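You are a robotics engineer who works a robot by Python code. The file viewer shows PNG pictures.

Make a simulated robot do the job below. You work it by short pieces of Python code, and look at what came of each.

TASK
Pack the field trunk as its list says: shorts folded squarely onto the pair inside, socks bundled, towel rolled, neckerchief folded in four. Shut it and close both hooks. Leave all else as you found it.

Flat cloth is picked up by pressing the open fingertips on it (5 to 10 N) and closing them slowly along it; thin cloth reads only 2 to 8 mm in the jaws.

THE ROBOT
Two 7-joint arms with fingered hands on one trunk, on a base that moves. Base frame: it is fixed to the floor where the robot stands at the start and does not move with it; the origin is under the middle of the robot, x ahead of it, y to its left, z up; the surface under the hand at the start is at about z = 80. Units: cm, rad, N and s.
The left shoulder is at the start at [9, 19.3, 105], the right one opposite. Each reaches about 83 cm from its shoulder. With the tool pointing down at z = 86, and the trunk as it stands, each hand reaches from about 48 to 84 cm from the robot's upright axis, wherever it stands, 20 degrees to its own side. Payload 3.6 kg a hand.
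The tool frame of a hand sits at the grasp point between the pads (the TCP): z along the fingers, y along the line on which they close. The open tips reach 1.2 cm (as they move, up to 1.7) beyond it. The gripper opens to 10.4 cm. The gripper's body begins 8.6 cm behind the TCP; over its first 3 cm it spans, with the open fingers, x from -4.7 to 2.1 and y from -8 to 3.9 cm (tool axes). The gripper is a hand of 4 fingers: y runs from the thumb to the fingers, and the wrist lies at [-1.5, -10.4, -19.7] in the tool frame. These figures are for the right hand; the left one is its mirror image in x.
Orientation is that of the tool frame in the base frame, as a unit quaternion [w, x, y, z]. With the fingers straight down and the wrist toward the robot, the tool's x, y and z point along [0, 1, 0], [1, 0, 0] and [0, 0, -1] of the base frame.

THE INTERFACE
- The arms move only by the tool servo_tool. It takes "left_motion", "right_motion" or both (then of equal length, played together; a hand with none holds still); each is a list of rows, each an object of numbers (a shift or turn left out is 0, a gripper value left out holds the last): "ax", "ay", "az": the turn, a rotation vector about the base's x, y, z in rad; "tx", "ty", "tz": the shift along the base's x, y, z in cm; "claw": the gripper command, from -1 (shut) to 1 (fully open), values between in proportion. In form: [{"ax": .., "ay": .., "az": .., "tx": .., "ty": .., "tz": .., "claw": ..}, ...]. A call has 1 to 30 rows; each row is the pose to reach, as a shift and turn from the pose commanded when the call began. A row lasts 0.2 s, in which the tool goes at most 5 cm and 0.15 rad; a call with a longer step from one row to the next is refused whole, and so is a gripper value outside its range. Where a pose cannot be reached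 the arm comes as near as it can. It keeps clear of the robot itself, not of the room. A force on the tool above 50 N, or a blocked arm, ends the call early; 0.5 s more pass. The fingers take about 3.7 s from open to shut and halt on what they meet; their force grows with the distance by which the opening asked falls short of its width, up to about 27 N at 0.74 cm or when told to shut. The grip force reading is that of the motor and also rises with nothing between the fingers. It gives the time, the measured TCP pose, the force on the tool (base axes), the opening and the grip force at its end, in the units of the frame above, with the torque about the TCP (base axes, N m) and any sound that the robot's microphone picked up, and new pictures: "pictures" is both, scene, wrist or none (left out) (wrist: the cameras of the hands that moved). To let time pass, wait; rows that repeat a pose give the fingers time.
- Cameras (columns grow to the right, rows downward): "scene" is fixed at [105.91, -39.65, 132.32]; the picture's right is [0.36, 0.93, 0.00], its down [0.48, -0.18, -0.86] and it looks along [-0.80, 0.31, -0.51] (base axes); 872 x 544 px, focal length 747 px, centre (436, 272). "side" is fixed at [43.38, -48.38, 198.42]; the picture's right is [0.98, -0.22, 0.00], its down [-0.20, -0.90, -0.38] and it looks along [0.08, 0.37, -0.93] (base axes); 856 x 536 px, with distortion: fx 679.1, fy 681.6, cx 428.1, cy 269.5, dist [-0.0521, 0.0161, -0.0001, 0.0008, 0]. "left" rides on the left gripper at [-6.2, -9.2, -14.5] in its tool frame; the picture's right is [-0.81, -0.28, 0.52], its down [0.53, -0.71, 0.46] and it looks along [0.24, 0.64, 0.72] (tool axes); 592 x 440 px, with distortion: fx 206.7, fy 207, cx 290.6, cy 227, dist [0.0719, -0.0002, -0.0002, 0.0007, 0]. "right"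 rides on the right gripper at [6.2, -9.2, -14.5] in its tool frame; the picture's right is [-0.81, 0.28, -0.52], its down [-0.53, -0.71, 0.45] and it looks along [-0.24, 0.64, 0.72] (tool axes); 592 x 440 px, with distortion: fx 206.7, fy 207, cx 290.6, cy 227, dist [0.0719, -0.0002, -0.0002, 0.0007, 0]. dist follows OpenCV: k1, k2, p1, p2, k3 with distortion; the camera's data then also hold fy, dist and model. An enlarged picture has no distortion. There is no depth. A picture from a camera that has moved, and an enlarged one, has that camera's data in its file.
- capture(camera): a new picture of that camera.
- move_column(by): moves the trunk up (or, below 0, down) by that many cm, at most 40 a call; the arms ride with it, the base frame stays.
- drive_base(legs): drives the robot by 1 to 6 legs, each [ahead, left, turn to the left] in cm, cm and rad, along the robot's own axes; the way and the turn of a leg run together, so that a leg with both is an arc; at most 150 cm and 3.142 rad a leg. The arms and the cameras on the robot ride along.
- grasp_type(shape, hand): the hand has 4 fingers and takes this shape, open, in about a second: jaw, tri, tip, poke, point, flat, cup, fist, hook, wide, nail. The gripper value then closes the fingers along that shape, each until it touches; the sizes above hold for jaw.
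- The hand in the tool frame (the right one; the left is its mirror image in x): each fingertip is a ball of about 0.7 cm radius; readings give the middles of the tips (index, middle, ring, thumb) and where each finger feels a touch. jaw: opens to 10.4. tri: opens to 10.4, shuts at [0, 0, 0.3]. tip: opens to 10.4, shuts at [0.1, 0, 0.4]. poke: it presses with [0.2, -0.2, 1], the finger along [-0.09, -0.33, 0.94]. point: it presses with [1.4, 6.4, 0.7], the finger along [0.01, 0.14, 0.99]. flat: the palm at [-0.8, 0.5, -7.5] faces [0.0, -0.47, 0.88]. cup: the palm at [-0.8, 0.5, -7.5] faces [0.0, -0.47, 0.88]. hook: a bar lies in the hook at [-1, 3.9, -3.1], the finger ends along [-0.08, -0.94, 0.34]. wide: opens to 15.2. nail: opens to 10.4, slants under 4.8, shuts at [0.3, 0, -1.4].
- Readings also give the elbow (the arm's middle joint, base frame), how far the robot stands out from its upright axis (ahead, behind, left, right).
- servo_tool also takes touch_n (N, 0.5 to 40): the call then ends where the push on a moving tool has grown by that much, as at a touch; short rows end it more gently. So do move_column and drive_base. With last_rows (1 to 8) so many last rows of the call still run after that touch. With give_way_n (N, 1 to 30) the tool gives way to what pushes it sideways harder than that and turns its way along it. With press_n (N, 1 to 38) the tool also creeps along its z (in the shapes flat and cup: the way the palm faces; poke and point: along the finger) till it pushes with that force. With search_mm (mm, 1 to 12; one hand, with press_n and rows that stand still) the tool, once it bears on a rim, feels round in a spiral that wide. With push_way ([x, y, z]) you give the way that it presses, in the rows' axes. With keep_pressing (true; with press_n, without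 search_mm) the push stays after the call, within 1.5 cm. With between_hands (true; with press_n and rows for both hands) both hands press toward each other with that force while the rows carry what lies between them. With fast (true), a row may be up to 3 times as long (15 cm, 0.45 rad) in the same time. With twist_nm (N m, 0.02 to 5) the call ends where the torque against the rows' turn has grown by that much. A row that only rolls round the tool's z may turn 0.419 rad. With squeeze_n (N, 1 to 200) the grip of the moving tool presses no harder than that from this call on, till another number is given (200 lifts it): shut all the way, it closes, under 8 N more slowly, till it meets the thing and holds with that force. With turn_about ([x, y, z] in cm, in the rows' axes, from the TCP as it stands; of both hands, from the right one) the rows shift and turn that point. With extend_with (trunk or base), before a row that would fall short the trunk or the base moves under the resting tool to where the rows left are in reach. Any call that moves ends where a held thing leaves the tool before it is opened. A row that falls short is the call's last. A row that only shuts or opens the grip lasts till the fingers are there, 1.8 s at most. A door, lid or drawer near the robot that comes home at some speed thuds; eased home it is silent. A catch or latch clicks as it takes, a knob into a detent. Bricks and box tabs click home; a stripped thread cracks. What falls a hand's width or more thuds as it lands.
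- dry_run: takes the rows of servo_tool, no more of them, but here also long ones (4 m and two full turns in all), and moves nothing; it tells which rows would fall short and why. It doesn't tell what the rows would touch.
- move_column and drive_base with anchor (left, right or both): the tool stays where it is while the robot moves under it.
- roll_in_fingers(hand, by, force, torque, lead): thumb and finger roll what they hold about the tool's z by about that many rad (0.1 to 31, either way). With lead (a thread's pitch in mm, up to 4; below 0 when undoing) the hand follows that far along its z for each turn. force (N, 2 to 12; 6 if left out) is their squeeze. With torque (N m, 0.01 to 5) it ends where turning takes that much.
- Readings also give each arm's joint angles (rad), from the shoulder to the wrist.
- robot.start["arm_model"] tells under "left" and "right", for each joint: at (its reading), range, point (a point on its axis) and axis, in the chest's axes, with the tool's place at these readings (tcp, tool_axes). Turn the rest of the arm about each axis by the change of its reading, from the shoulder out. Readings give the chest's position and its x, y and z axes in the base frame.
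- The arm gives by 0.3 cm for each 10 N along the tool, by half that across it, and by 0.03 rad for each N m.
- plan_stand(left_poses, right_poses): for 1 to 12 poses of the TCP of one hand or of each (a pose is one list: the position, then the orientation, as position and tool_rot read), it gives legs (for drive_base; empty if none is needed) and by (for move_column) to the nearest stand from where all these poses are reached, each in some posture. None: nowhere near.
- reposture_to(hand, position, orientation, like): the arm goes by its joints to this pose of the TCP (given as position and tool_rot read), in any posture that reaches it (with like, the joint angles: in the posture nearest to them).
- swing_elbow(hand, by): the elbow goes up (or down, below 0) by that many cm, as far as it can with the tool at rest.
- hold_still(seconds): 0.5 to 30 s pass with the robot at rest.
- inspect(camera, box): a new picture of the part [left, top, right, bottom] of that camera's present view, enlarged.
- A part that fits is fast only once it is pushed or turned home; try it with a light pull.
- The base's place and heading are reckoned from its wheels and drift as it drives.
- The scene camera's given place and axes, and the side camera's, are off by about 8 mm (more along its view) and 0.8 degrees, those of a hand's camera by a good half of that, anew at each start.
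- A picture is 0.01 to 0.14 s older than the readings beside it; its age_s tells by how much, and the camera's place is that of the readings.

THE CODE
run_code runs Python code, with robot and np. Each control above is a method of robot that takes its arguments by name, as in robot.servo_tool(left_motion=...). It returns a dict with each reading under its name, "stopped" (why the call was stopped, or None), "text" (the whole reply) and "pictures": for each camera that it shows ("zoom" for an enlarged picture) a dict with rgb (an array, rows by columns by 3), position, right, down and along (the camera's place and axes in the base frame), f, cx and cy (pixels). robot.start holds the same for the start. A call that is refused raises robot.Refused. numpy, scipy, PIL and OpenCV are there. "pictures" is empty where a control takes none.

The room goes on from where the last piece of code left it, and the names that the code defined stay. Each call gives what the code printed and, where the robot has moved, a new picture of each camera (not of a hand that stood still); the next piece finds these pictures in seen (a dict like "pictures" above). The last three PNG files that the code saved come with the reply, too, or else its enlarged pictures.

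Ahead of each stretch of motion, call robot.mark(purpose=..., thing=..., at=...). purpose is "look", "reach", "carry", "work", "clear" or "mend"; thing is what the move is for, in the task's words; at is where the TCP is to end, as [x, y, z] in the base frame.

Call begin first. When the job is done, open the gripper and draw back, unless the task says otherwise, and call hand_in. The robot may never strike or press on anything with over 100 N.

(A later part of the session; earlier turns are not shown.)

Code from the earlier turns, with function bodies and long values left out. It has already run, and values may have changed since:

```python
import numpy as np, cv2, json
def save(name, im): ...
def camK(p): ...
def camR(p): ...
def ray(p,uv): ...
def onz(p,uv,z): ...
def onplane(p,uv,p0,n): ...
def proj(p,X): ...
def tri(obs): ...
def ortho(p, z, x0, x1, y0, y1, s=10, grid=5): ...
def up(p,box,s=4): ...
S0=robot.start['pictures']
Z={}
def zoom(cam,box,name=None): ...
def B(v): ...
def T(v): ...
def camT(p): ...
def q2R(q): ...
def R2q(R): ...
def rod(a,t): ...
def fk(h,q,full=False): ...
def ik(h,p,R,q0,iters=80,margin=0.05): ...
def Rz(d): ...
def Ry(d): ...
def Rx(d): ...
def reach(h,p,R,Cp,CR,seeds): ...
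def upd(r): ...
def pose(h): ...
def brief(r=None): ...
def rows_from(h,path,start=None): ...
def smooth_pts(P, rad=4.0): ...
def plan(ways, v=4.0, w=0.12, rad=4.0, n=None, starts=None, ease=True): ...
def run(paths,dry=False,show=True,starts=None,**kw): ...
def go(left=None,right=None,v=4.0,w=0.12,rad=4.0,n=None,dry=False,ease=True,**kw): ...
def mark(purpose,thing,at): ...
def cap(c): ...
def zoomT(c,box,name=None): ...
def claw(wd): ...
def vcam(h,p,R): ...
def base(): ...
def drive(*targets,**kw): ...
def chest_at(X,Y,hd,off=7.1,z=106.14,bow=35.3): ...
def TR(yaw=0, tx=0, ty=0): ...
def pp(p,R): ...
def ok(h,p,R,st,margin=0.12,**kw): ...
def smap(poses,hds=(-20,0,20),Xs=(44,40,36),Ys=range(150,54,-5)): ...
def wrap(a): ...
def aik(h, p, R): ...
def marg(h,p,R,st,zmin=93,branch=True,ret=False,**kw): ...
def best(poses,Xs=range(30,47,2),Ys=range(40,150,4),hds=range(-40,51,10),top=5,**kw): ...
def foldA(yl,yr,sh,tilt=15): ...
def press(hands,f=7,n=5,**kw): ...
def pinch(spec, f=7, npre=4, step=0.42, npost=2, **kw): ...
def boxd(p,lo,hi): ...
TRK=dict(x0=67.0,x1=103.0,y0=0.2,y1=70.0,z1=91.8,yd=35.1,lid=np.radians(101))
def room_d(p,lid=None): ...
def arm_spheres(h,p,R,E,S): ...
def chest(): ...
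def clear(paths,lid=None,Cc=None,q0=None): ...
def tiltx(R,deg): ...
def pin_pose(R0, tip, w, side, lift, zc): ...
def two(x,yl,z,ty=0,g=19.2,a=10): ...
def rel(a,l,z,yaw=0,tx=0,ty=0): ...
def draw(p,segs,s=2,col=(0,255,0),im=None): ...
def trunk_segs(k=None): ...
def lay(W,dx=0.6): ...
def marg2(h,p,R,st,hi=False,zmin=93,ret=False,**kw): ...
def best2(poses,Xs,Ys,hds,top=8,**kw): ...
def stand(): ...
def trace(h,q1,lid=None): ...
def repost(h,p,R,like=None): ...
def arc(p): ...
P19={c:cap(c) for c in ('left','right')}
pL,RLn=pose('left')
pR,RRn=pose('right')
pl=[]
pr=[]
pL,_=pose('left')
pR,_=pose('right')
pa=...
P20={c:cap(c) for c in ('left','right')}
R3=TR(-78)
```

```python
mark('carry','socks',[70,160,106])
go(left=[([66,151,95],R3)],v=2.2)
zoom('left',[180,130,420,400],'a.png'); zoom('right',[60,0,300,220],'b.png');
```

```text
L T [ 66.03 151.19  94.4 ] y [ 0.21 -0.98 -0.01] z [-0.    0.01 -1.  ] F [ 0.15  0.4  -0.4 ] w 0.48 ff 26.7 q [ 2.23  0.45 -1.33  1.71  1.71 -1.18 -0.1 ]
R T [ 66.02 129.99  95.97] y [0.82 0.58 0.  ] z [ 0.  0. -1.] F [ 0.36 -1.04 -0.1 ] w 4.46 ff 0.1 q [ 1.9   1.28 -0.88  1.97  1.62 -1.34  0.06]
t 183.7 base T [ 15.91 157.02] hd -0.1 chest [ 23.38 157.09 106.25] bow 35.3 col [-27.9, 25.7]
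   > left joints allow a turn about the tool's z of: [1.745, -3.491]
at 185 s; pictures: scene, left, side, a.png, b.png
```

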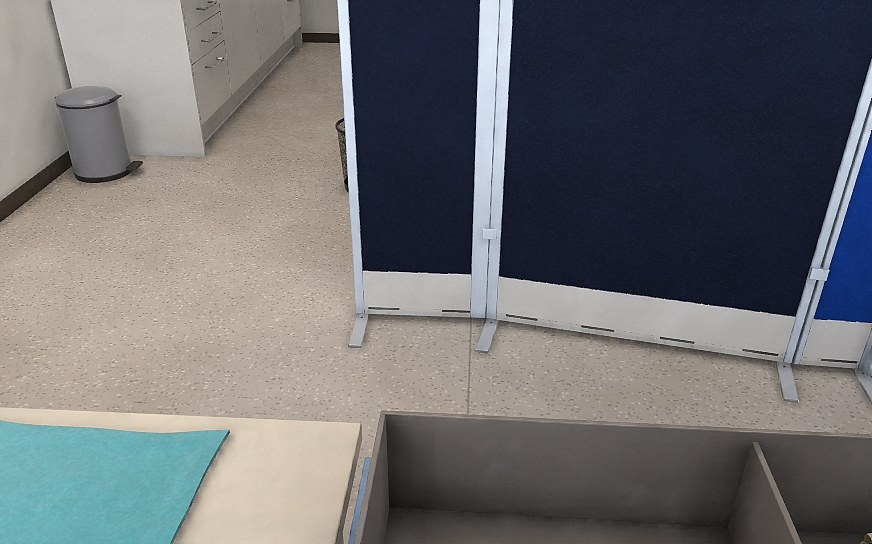

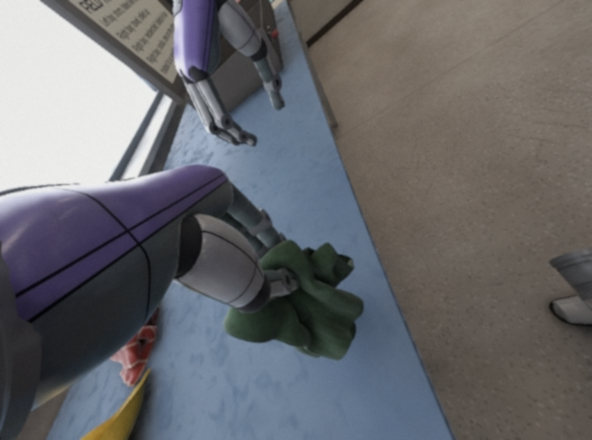

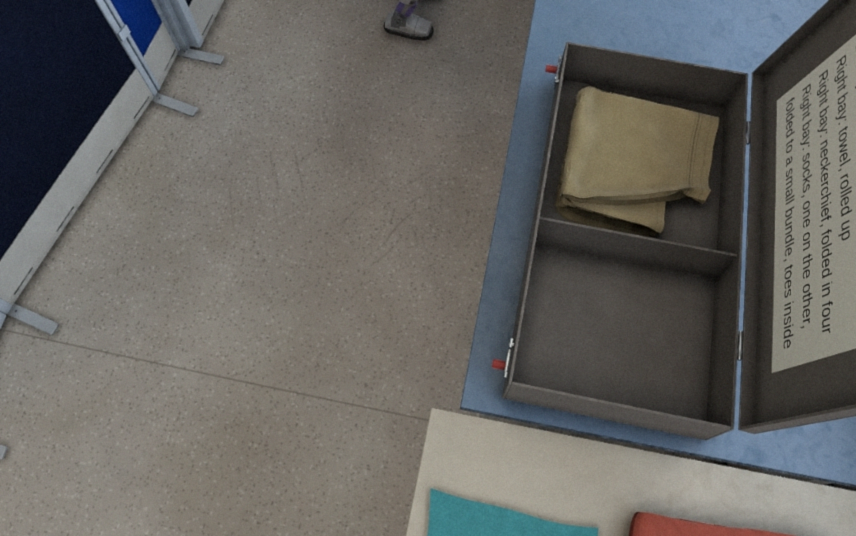

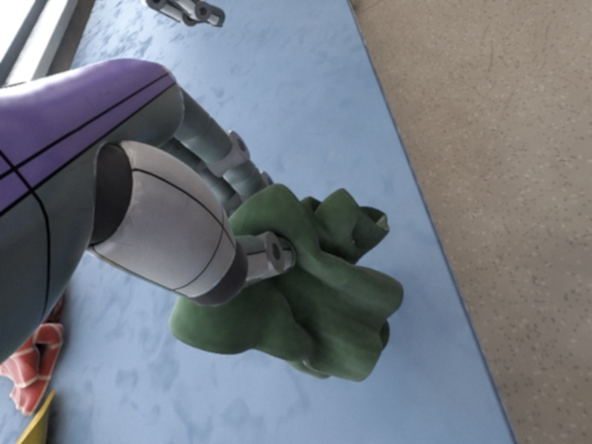

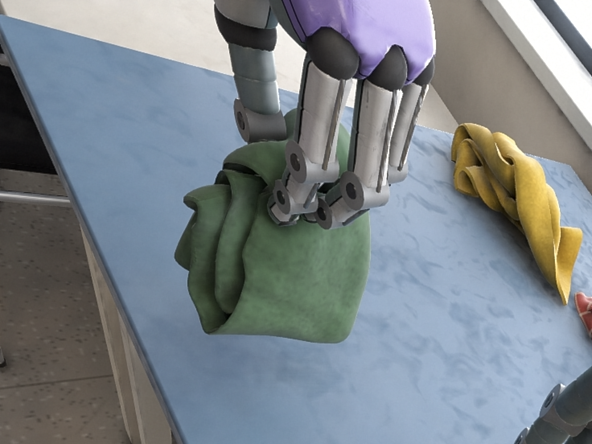

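```python
MASK={}
m=np.zeros((440,592),np.uint8); cv2.fillPoly(m,[np.array([[280,240],[300,195],[340,165],[500,190],[592,165],[592,440],[490,440],[440,345],[400,325],[365,275],[320,315],[265,315],[262,290],[290,270]])],255); MASK['right']=m; MASK['left']=np.roll(m[:,::-1],-10,axis=1)
def cover(h,p,R,z=80,box=(40,135,-130,40),s=4):
    c=vcam(h,p,R); c['rgb']=np.repeat((255-MASK[h])[:,:,None],3,2)//2
    return ortho(c,z,*box,s=s,grid=20)
ims=[cover('right',p,R) for p,R in (([66,-25,112],TR(-35)),([62,-30,112],TR(-60)),([70,-35,112],TR(-20)),([60,-30,112],TR(-45,0,10)))]
save('a.png',np.vstack([np.hstack(ims[:2]),np.hstack(ims[2:])]))
for p,R in (([66,-25,112],TR(-35)),([62,-30,112],TR(-60)),([70,-35,112],TR(-20))): print(marg2('right',p,R,(22,5,0)))
print([marg2('left',p,TR(-10),(22,5,0)) for p in ([83,22,106],[83,22,92],[75,22,84.5],[97,22,92])])
```

```text
-0.04
0.03
0.15
[0.49, 0.72, 0.38, 0.54]
at 185 s; pictures: a.png
```

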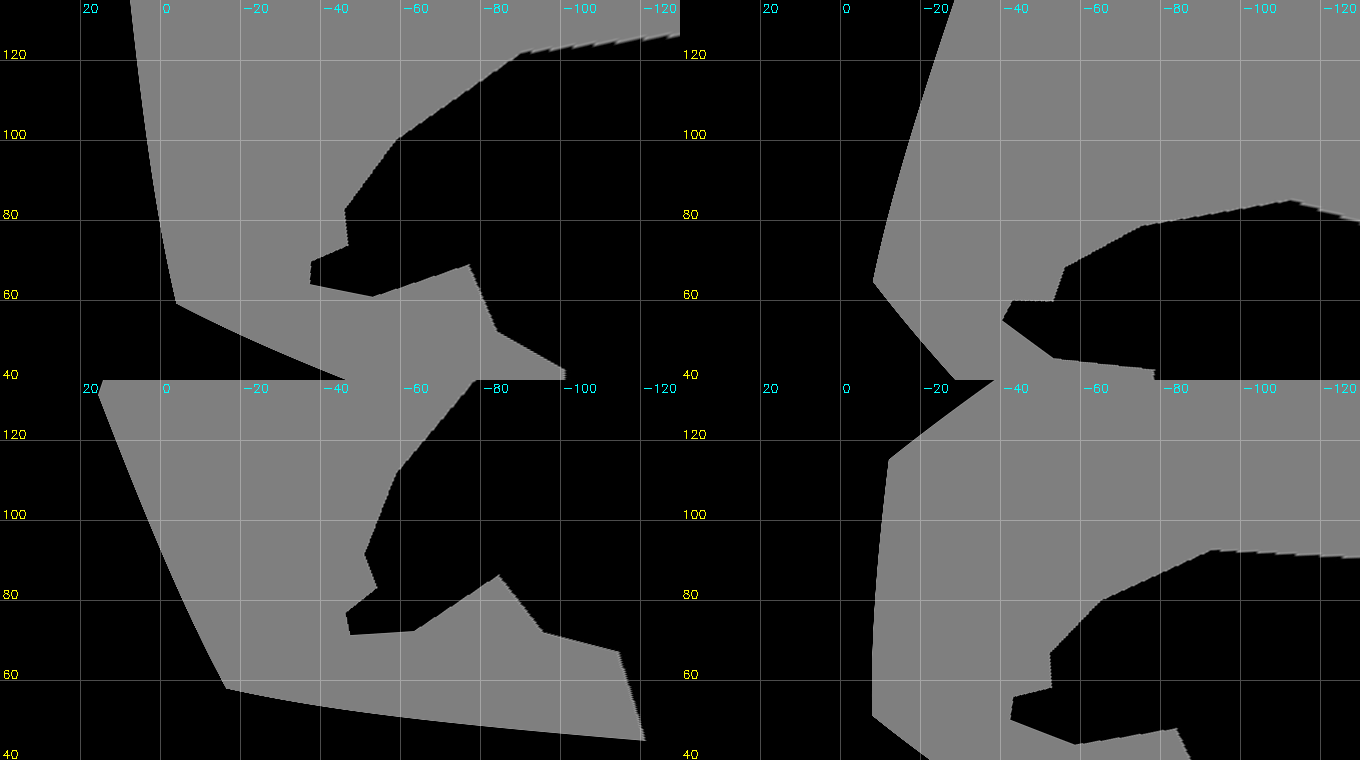

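```python
mark('carry','socks',[79,22,106])
a,Ra=rel(57,15,106,-12); b,Rb=rel(46,-30,103,15)
pa=plan({'left':[(a,Ra)],'right':[(b,Rb)]},v=3,w=0.11); r=run(pa,dry=True)
if 'every row is in reach' in r['text']:
    run(pa,show=False)
    drive((22,7,0))
    P21={c:cap(c) for c in ('left','right','side','scene')}
    save('a.png',ortho(P21['left'],80.3,45,135,-120,40,s=6,grid=10))
    save('b.png',ortho(P21['right'],80.3,45,135,-120,40,s=6,grid=10))
    save('c.png',draw(P21['right'],trunk_segs()))
```

```text
dry: every row is in reach
left fingertips at the last pose, as now bent (base frame): [[137.9, 125.5, 105.5], [138.8, 126.8, 105.6], [139.3, 128.5, 105.9], [136.6, 127.1, 105.8]]
right fingertips at the last pose, as now bent (base frame): [[111.9, 90.1, 102.6], [111.6, 88.5, 102.6], [111.3, 86.8, 102.9], [105.8, 90.6, 102.7]]
legs [[6.178, -150.012, 0.001]]
Traceback (most recent call last):
  File "code72", line 7, in <module>
    drive((22,7,0))
    ~~~~~^^^^^^^^^^
  File "code10", line 13, in drive
    r=upd(robot.drive_base(legs=legs,**kw)); brief(r); return r
          ~~~~~~~~~~~~~~~~^^^^^^^^^^^^^^^^
Refused: -150.01181331889822 is not a number from -150 to 150
at 189 s; pictures: scene, right, left, side
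```

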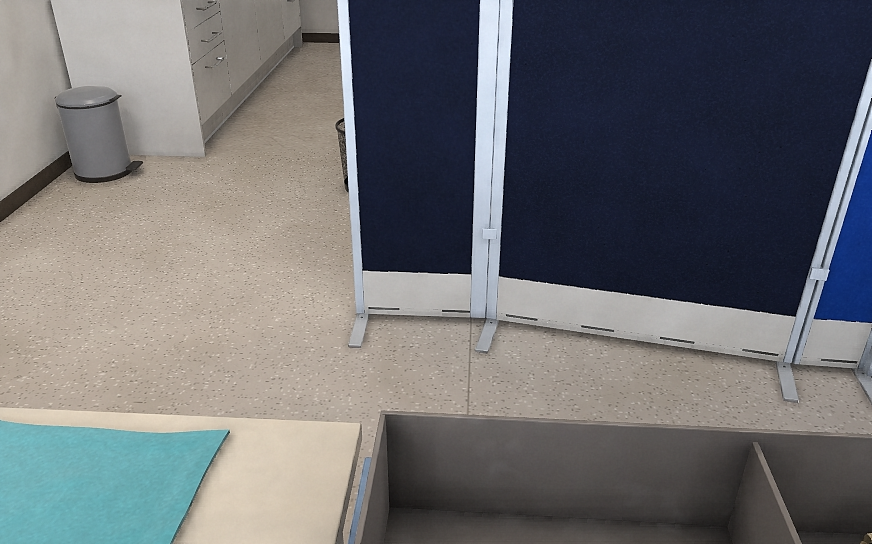

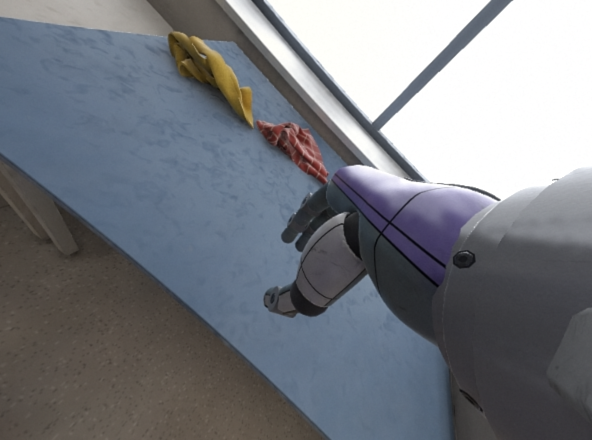

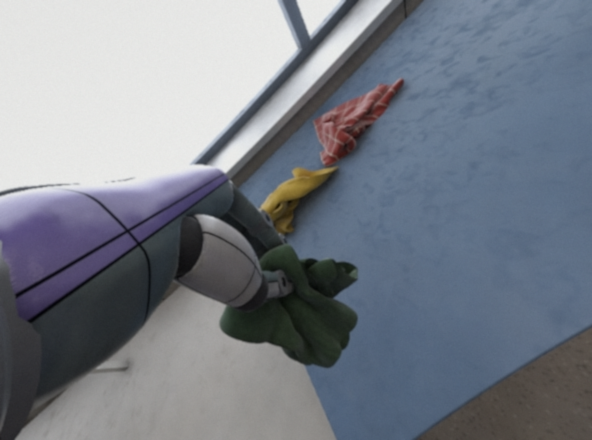

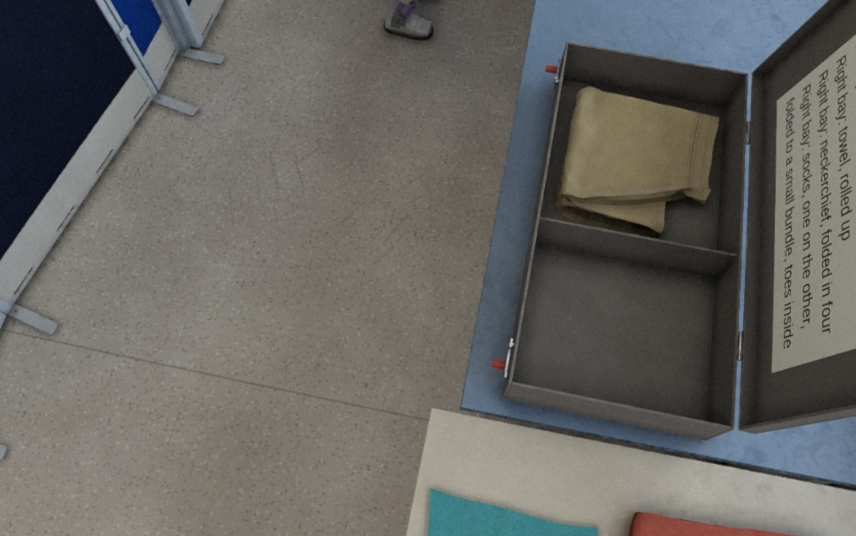

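```python
drive((22,7.6,0))
P21={c:cap(c) for c in ('left','right','side','scene')}
save('a.png',ortho(P21['left'],80.3,45,135,-120,40,s=6,grid=10))
save('b.png',ortho(P21['right'],80.3,45,135,-120,40,s=6,grid=10))
save('c.png',draw(P21['right'],trunk_segs()))
```

```text
legs [[6.178, -149.412, 0.001]]
L T [ 75.1   16.86 106.  ] y [ 0.96 -0.28 -0.  ] z [-0. -0. -1.] F [ 0.45 -0.02 -0.6 ] w 0.22 ff 26.8 q [ 2.54  0.8  -1.37  1.74  1.46 -1.5   0.75]
R T [ 61.   -27.18 103.  ] y [ 0.98  0.18 -0.01] z [-0.01 -0.   -1.  ] F [-0.12 -0.94 -0.3 ] w 4.46 ff 0.0 q [ 2.06  1.34 -0.79  2.07  1.58 -1.6   0.46]
t 202.8 base T [17.23  6.27] hd -4.1 chest [ 24.73   5.56 106.17] bow 35.3 col [-27.8, 25.8]
at 203 s; pictures: scene, right, left, side, a.png, b.png, c.png
```

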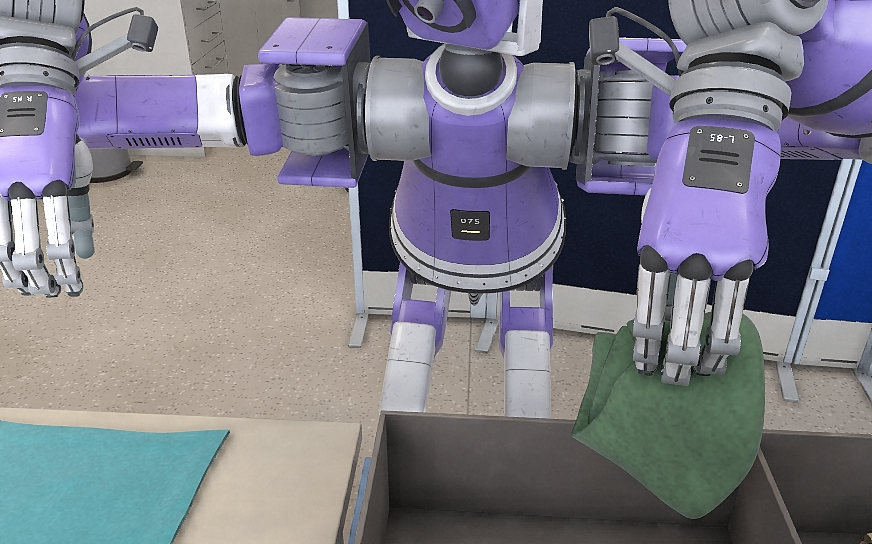

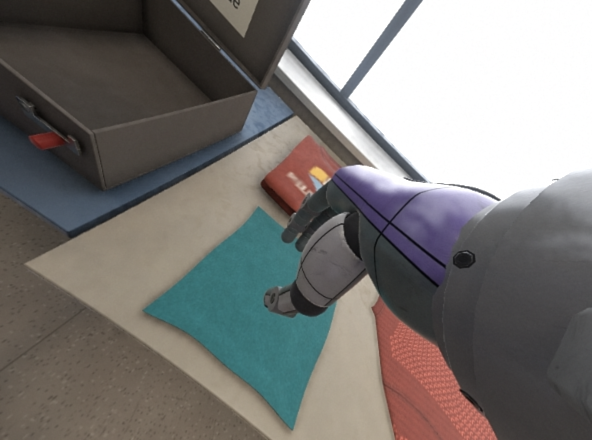

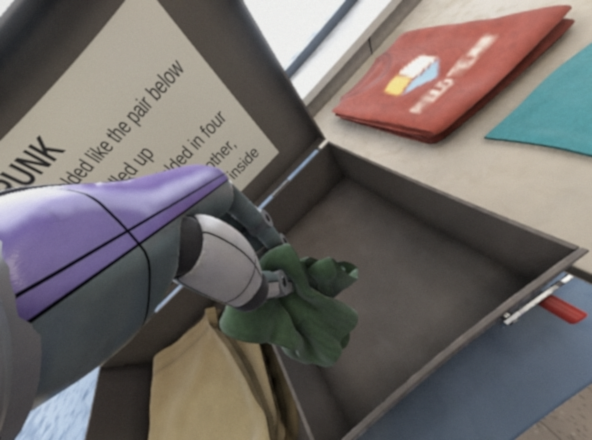

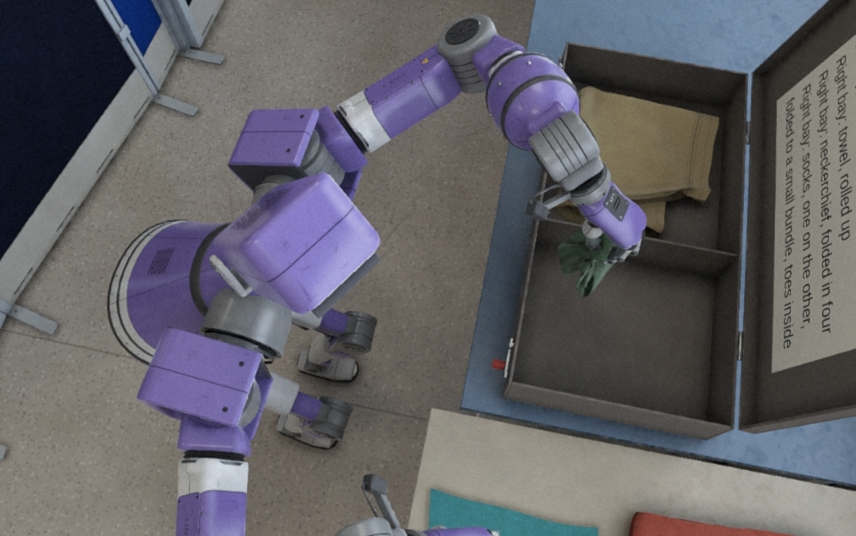

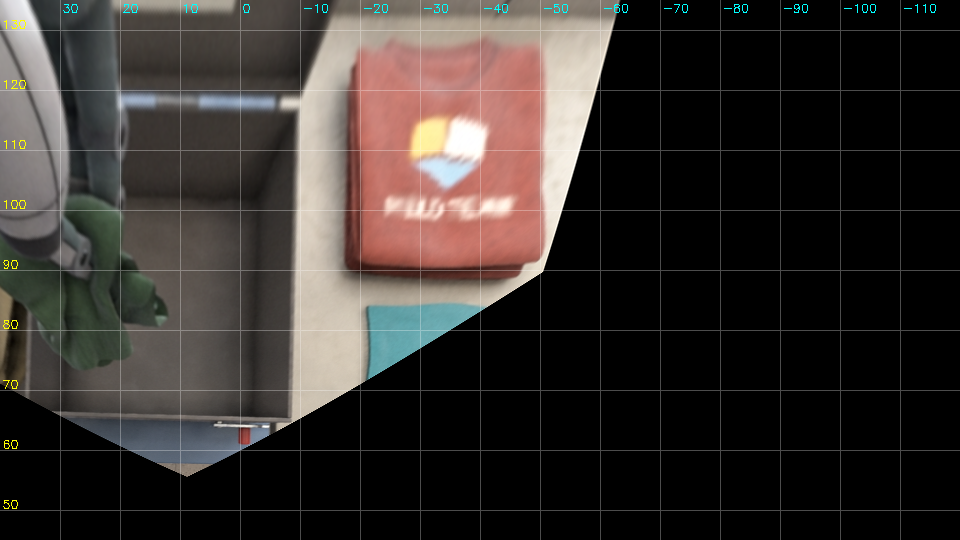

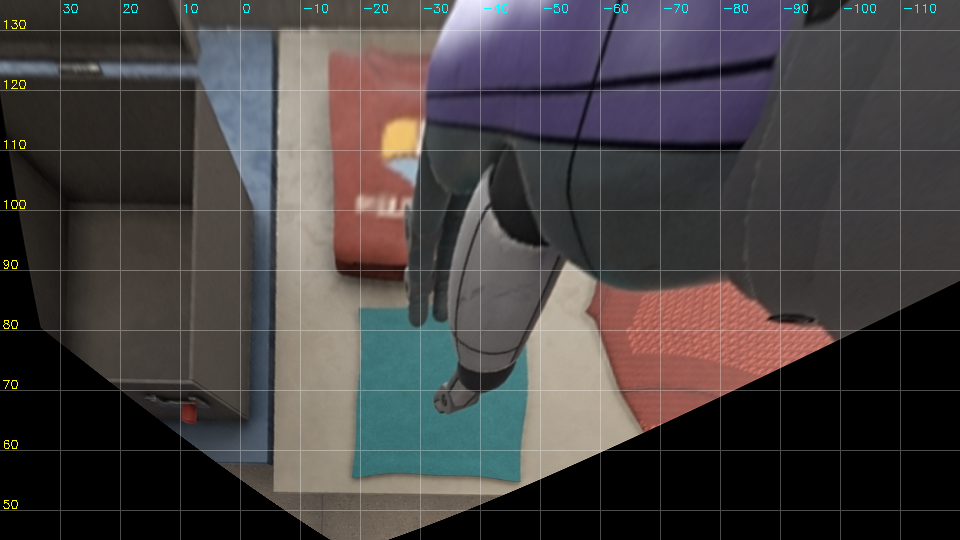

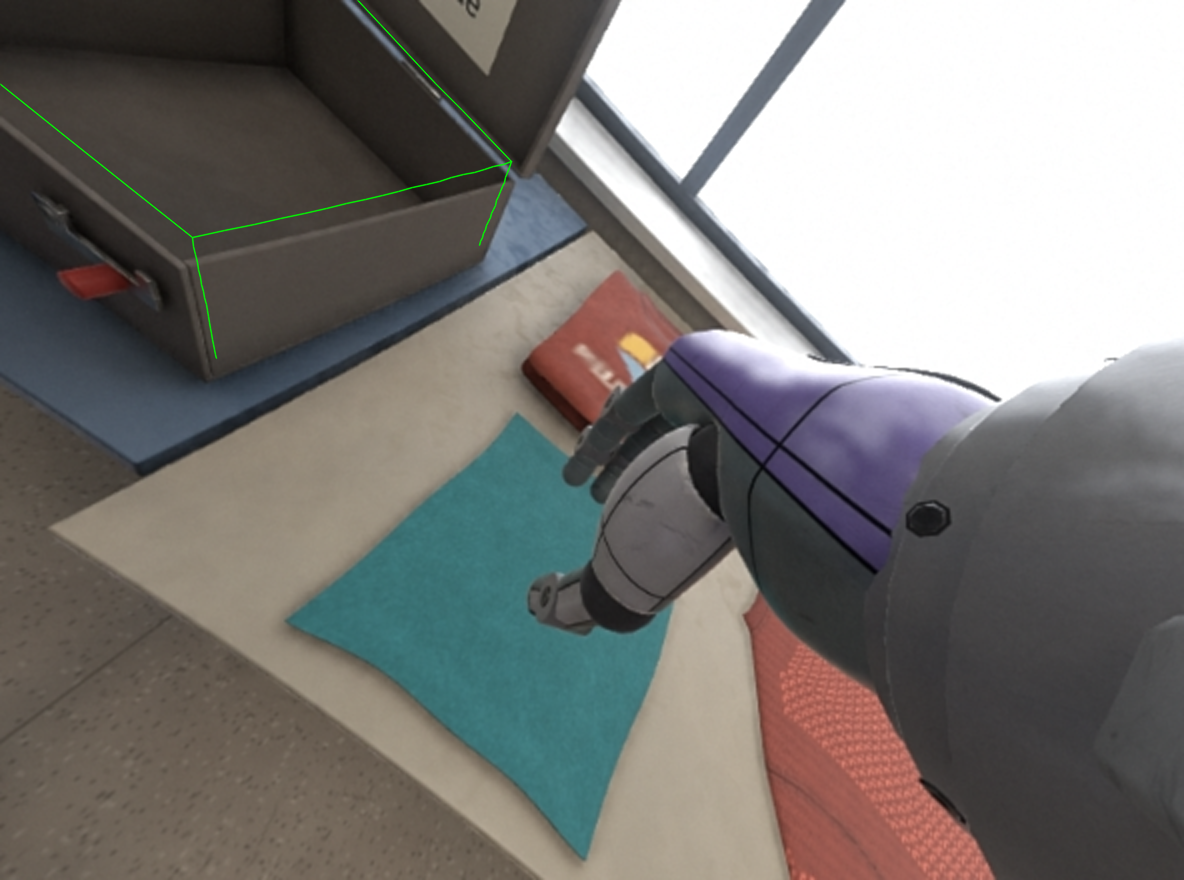

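```python
Z['red']=zoomT('right',[360,290,520,440],'a.png'); zoom('scene',[60,415,240,544],'b.png'); zoom('scene',[540,230,800,530],'c.png');
```

```text
at 203 s; pictures: a.png, b.png, c.png
```

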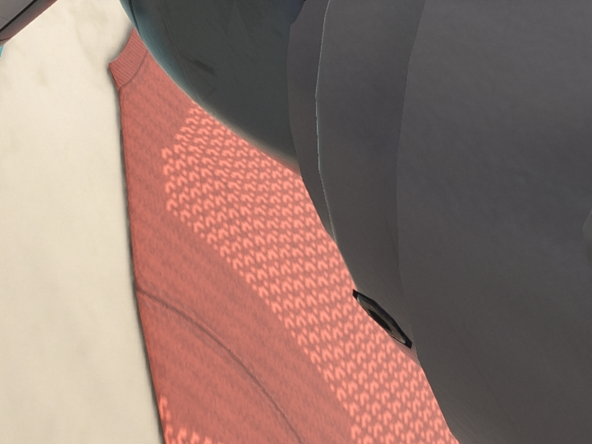

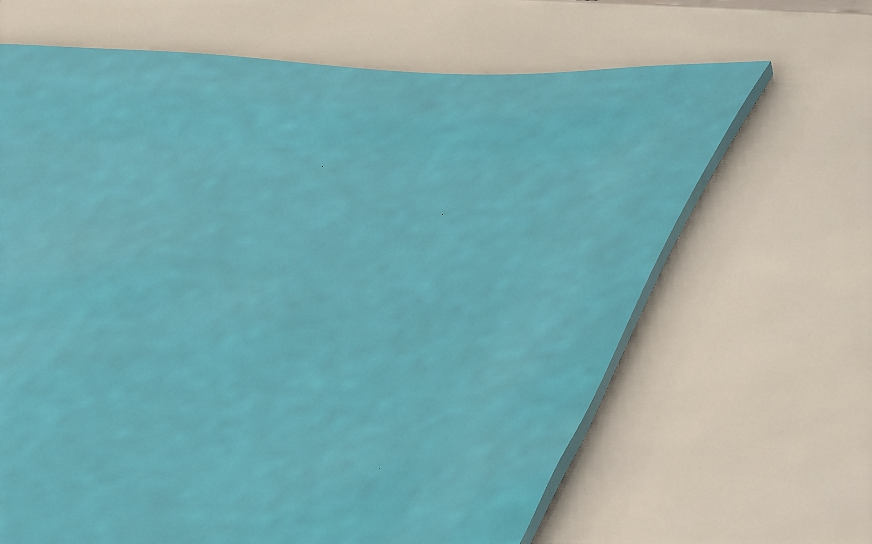

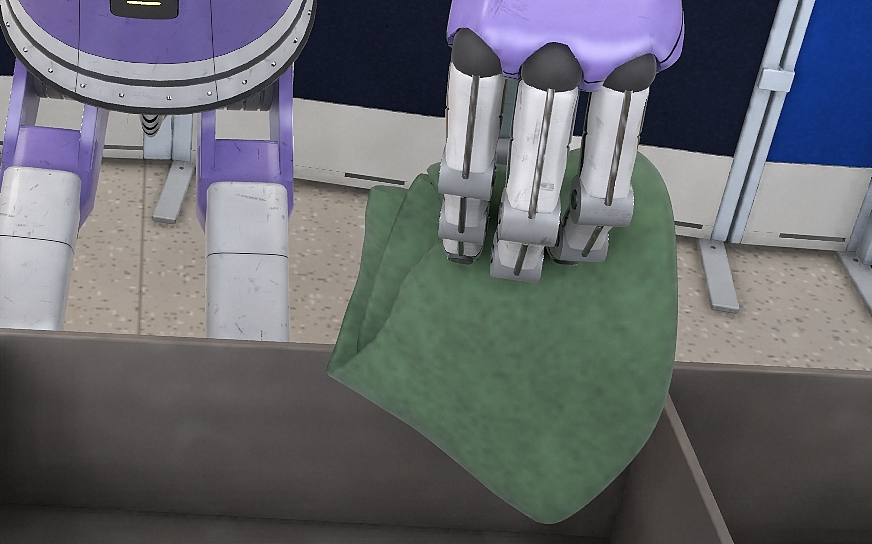

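```python
Z['tr']=zoomT('right',[0,30,280,240],'a.png'); Z['tl']=zoomT('left',[300,110,592,440],'b.png')
```

```text
at 203 s; pictures: a.png, b.png
```

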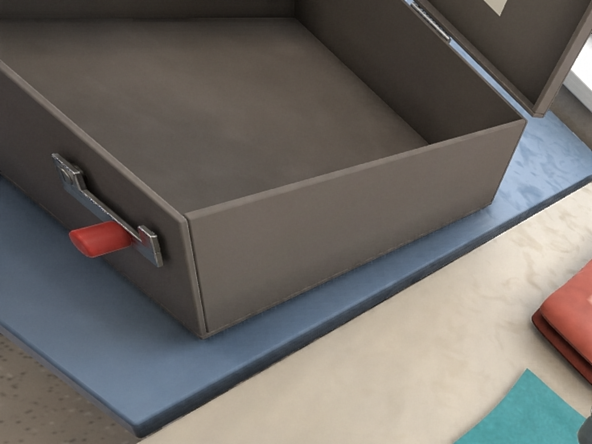

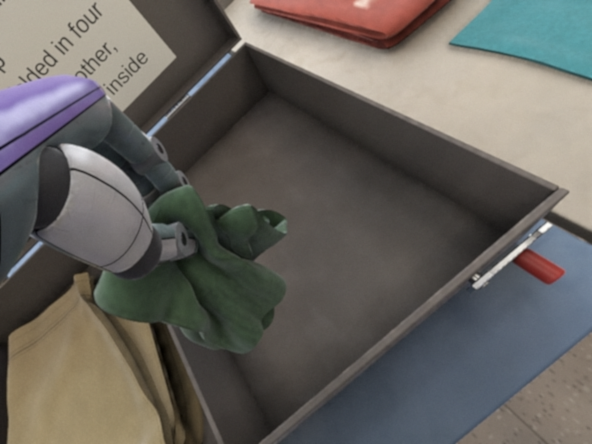

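```python
print('FR',tri([(Z['tr'],(187,216)),(Z['tl'],(568,191))]),onz(Z['tr'],(187,216),92),onz(Z['tl'],(568,191),92))
print('BR',tri([(Z['tr'],(528,120)),(Z['tl'],(243,41))]),onz(Z['tr'],(528,120),92),onz(Z['tl'],(243,41),92))
print('FR bottom',onz(Z['tr'],(203,339),80),'BR bottom',onz(Z['tr'],(490,204),80))
print('divider',onz(Z['tl'],(165,330),92),onz(Z['tl'],(220,440),92),'front',onz(Z['tl'],(270,441),92))
print('teal',tri([(Z['tr'],(527,368)),(Z['tl'],(449,43))]))
pL,RLn=pose('left'); print(pL,RLn)
```

```text
FR (array([64.88, -1.85, 92.49]), [0.17, 0.17]) [65.33 -1.48 92.  ] [64.73 -2.04 92.  ]
BR (array([100.92,  -2.38,  92.22]), [0.62, 0.62]) [100.04  -2.47  92.  ] [102.22  -2.95  92.  ]
FR bottom [65.09 -1.31 80.  ] BR bottom [100.67  -2.12  80.  ]
divider [77.47 29.46 92.  ] [67.69 29.07 92.  ] front [65.6  25.42 92.  ]
teal (array([ 83.12, -19.91,  81.42]), [0.29, 0.29])
[ 75.1   16.86 106.  ] [[ 0.28  0.96 -0.  ]
 [ 0.96 -0.28 -0.  ]
 [-0.01 -0.   -1.  ]]
at 203 s; pictures: none, as the robot has not moved
```

```python
TRK0=dict(TRK)
TRK.update(x0=65.2,x1=101.1,y0=-1.8,y1=68,yd=28.6)
Wl=[([85.5,20.8,96],TR(-10,0,-28)),([85,20.8,90.8],TR(-10,0,-30)),([80,20.8,88.3],TR(-10,0,-20)),([75.5,20.8,86.3],TR(-10,0,-5)),([73.9,20.8,85.2],TR(-10,0,0))]
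pa=plan({'left':Wl},v=1.8,w=0.09,rad=2.5); clear(pa); r=run(pa,dry=True)
if 'every row is in reach' in r['text']:
    mark('carry','socks',[73.9,20.8,85.2]); run(pa)
    zoom('side',[500,190,700,370],'a.png'); zoom('scene',[480,380,800,544],'b.png'); zoom('left',[180,130,420,400],'c.png')
```

```text
left least clearance (np.float64(1.2), 'thumbbase', 'front', 20) joint margin 0.44 end q [ 2.18  1.03 -1.57  2.05  1.03 -1.2   1.03]
dry: every row is in reach
left fingertips at the last pose, as now bent (base frame): [[76.4, -12.5, 84.8], [77.4, -11.3, 84.7], [77.8, -9.5, 85.2], [75.4, -10.6, 85.0]]
L T [73.89 20.79 85.2 ] y [ 0.99 -0.17  0.  ] z [ 0. -0. -1.] F [0.64 0.29 0.4 ] w 0.02 ff 27.0 q [ 2.19  1.03 -1.57  2.06  1.02 -1.2   1.03]
R T [ 60.99 -27.17 103.01] y [ 0.98  0.18 -0.01] z [-0.01 -0.   -1.  ] F [-0.08 -1.03 -0.3 ] w 4.46 ff 0.0 q [ 2.07  1.34 -0.78  2.07  1.58 -1.6   0.46]
t 207.9 base T [17.23  6.26] hd -4.1 chest [ 24.74   5.57 106.11] bow 35.4 col [-27.8, 25.8]
   > left joints allow a turn about the tool's z of: [3.491, -2.269]
at 208 s; pictures: scene, left, side, a.png, b.png, c.png
```

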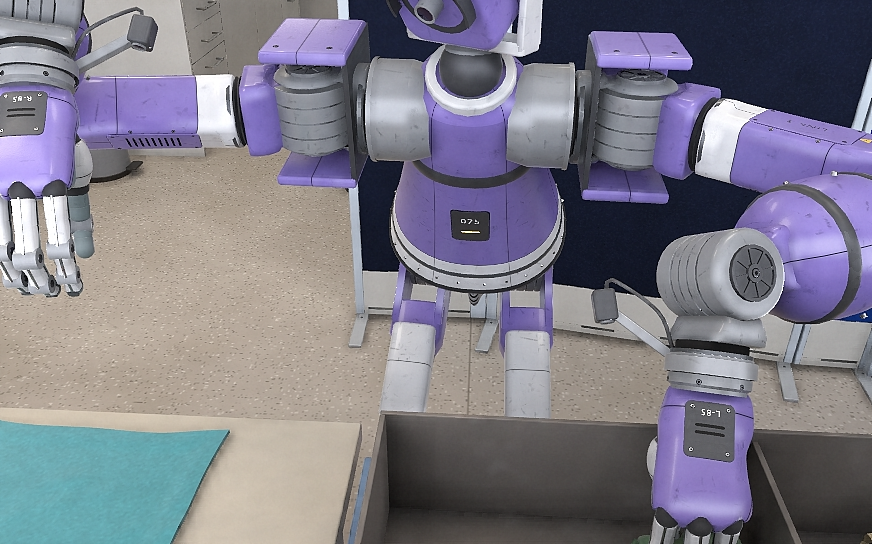

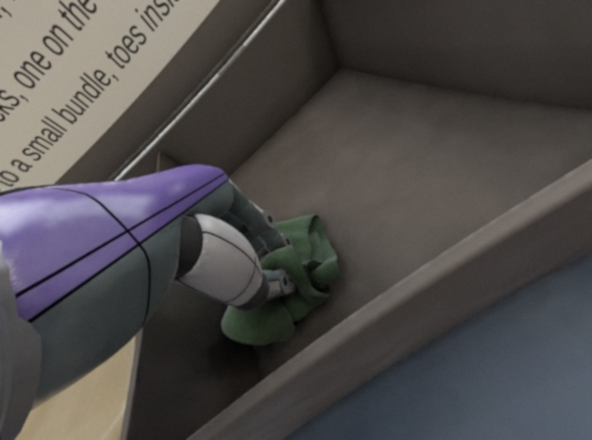

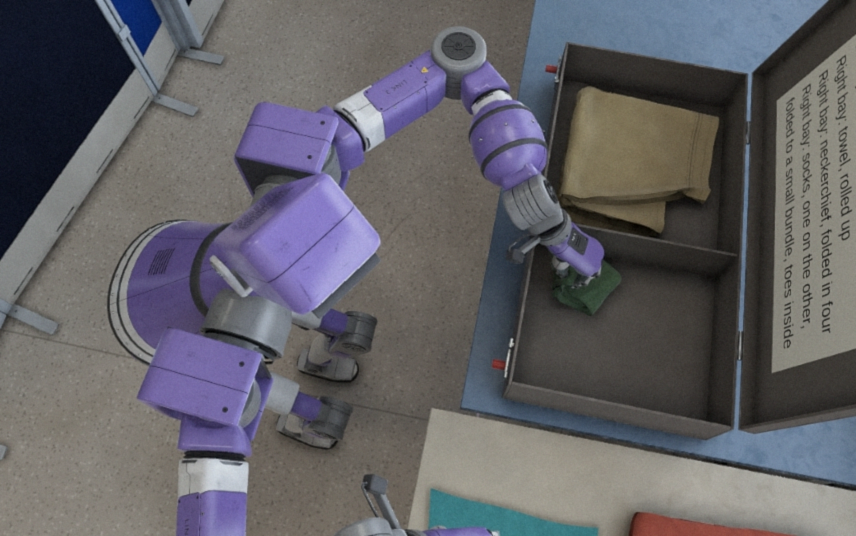

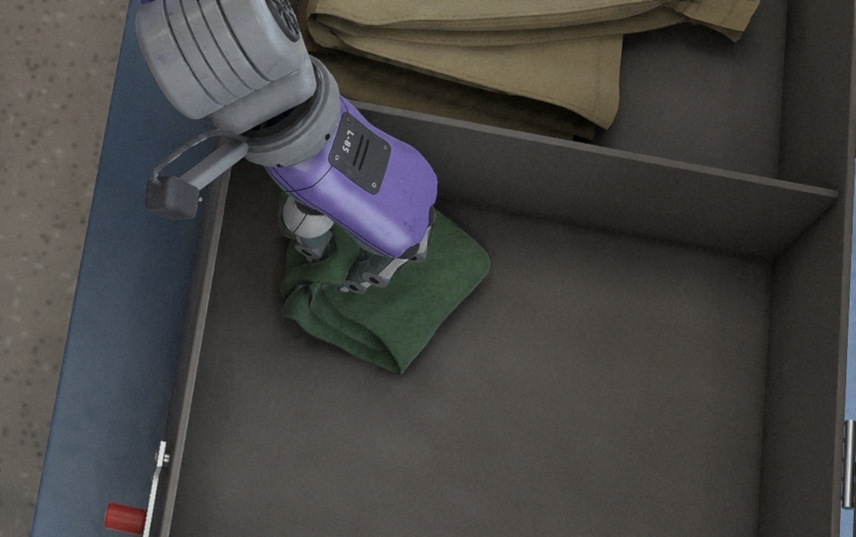

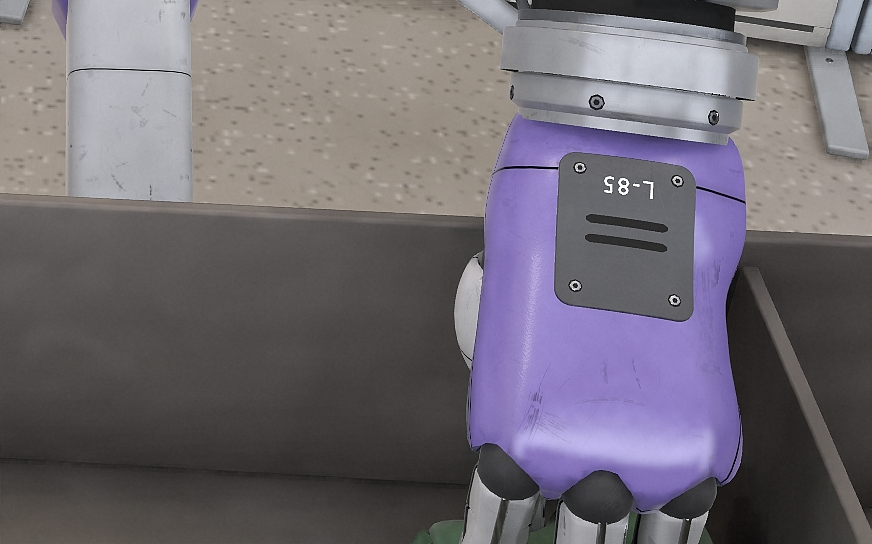

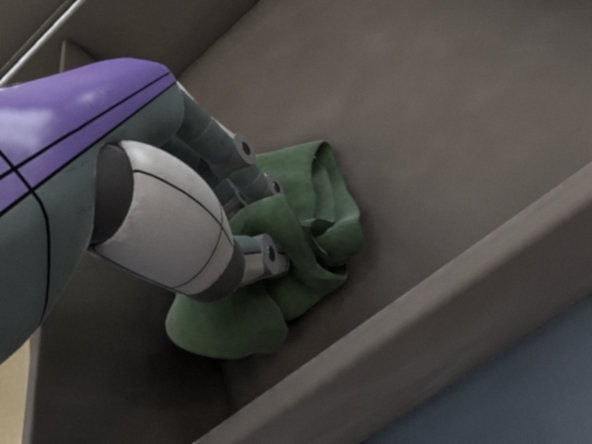

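```python
mark('clear','socks',[69,22,106])
go(left=[([74.3,20.8,85.1],None,claw(4.2))],n=1,show=False)
go(left=[([74.6,20.8,94],None),([69,22,106],TR(-18))],v=2.8)
zoom('side',[520,220,660,340],'a.png'); zoom('left',[250,250,450,420],'c.png');zoom('scene',[560,470,800,544],'b.png');
```

```text
L T [ 69.07  21.94 106.02] y [ 0.95 -0.31  0.  ] z [ 0.  0. -1.] F [ 0.26 -0.1   0.1 ] w 4.25 ff 0.1 q [ 2.56  1.03 -1.32  1.97  1.55 -1.53  0.72]
R T [ 61.01 -27.18 103.  ] y [ 0.98  0.18 -0.01] z [-0.01 -0.   -1.  ] F [ 0.24 -0.77 -0.2 ] w 4.46 ff 0.1 q [ 2.06  1.35 -0.79  2.07  1.58 -1.59  0.46]
t 211.3 base T [17.23  6.26] hd -4.1 chest [ 24.74   5.57 106.18] bow 35.3 col [-27.8, 25.8]
   > left joints allow a turn about the tool's z of: [2.094, -1.396]
at 211 s; pictures: scene, left, side, a.png, c.png, b.png
```

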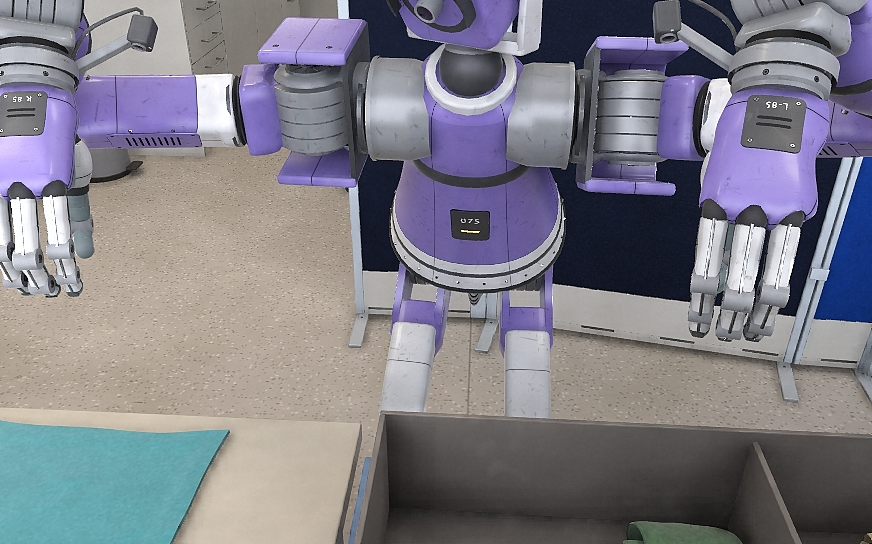

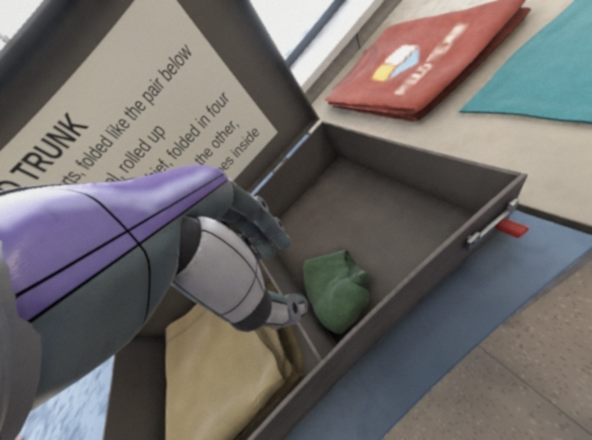

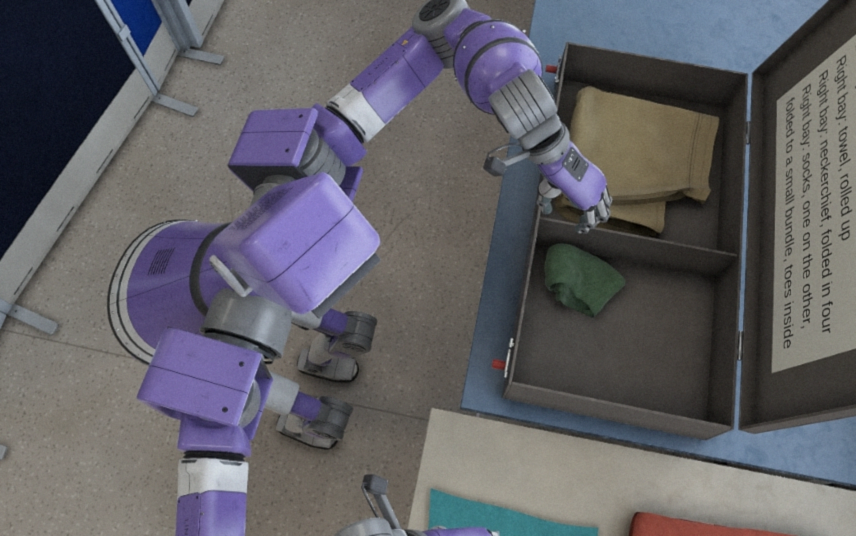

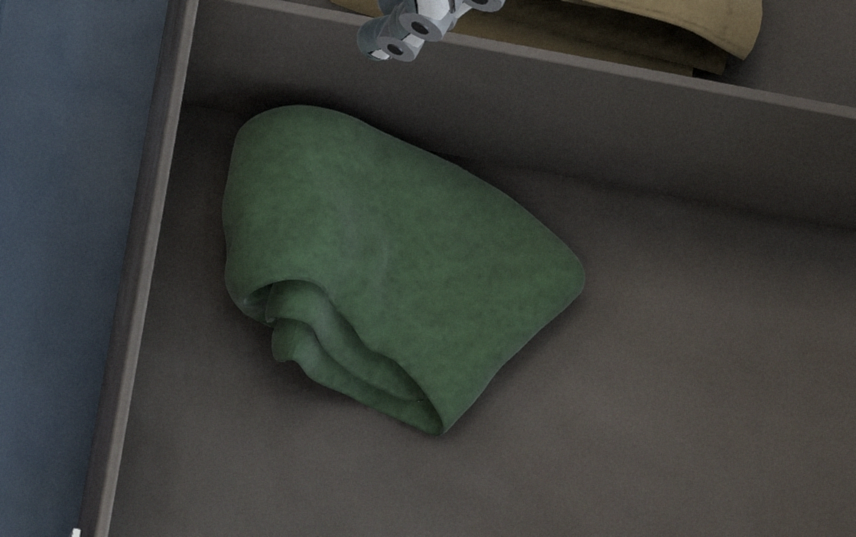

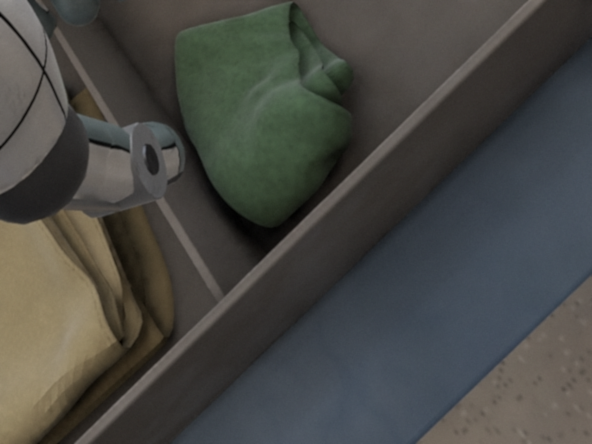

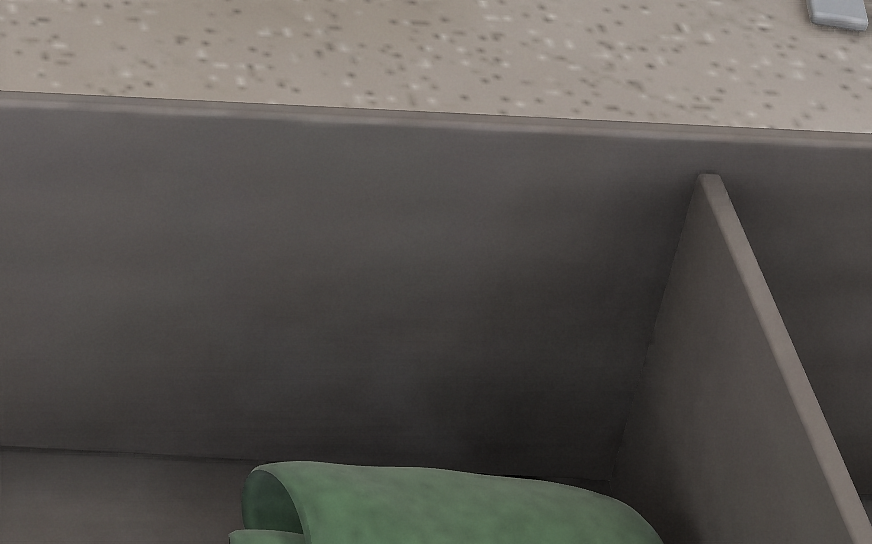

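```python
zs=zoomT('side',[520,220,660,340])
print([onz(zs,uv,z) for uv,z in (((240,125),83.5),((300,105),84),((585,272),82),((443,433),81.5),((228,290),83),((275,360),81.5))])
sc=camT(S0['scene'])
for uv in ((0,222),(68,165),(100,182),(205,156),(345,190)): print(uv,onz(sc,uv,0))
save('a.png',up(cap('right'),(0,0,592,440),2))
```

```text
[array([70.85, 28.72, 83.5 ]), array([73.11, 29.89, 84.  ]), array([85.84, 25.75, 82.  ]), array([80.99, 17.78, 81.5 ]), array([71.43, 21.54, 83.  ]), array([73.9 , 19.51, 81.5 ])]
(0, 222) [-137.1  -177.21    0.  ]
(68, 165) [-194.31 -178.23    0.  ]
(100, 182) [-176.64 -155.25    0.  ]
(205, 156) [-208.59 -119.43    0.  ]
(345, 190) [-174.58  -47.81    0.  ]
at 211 s; pictures: a.png
```

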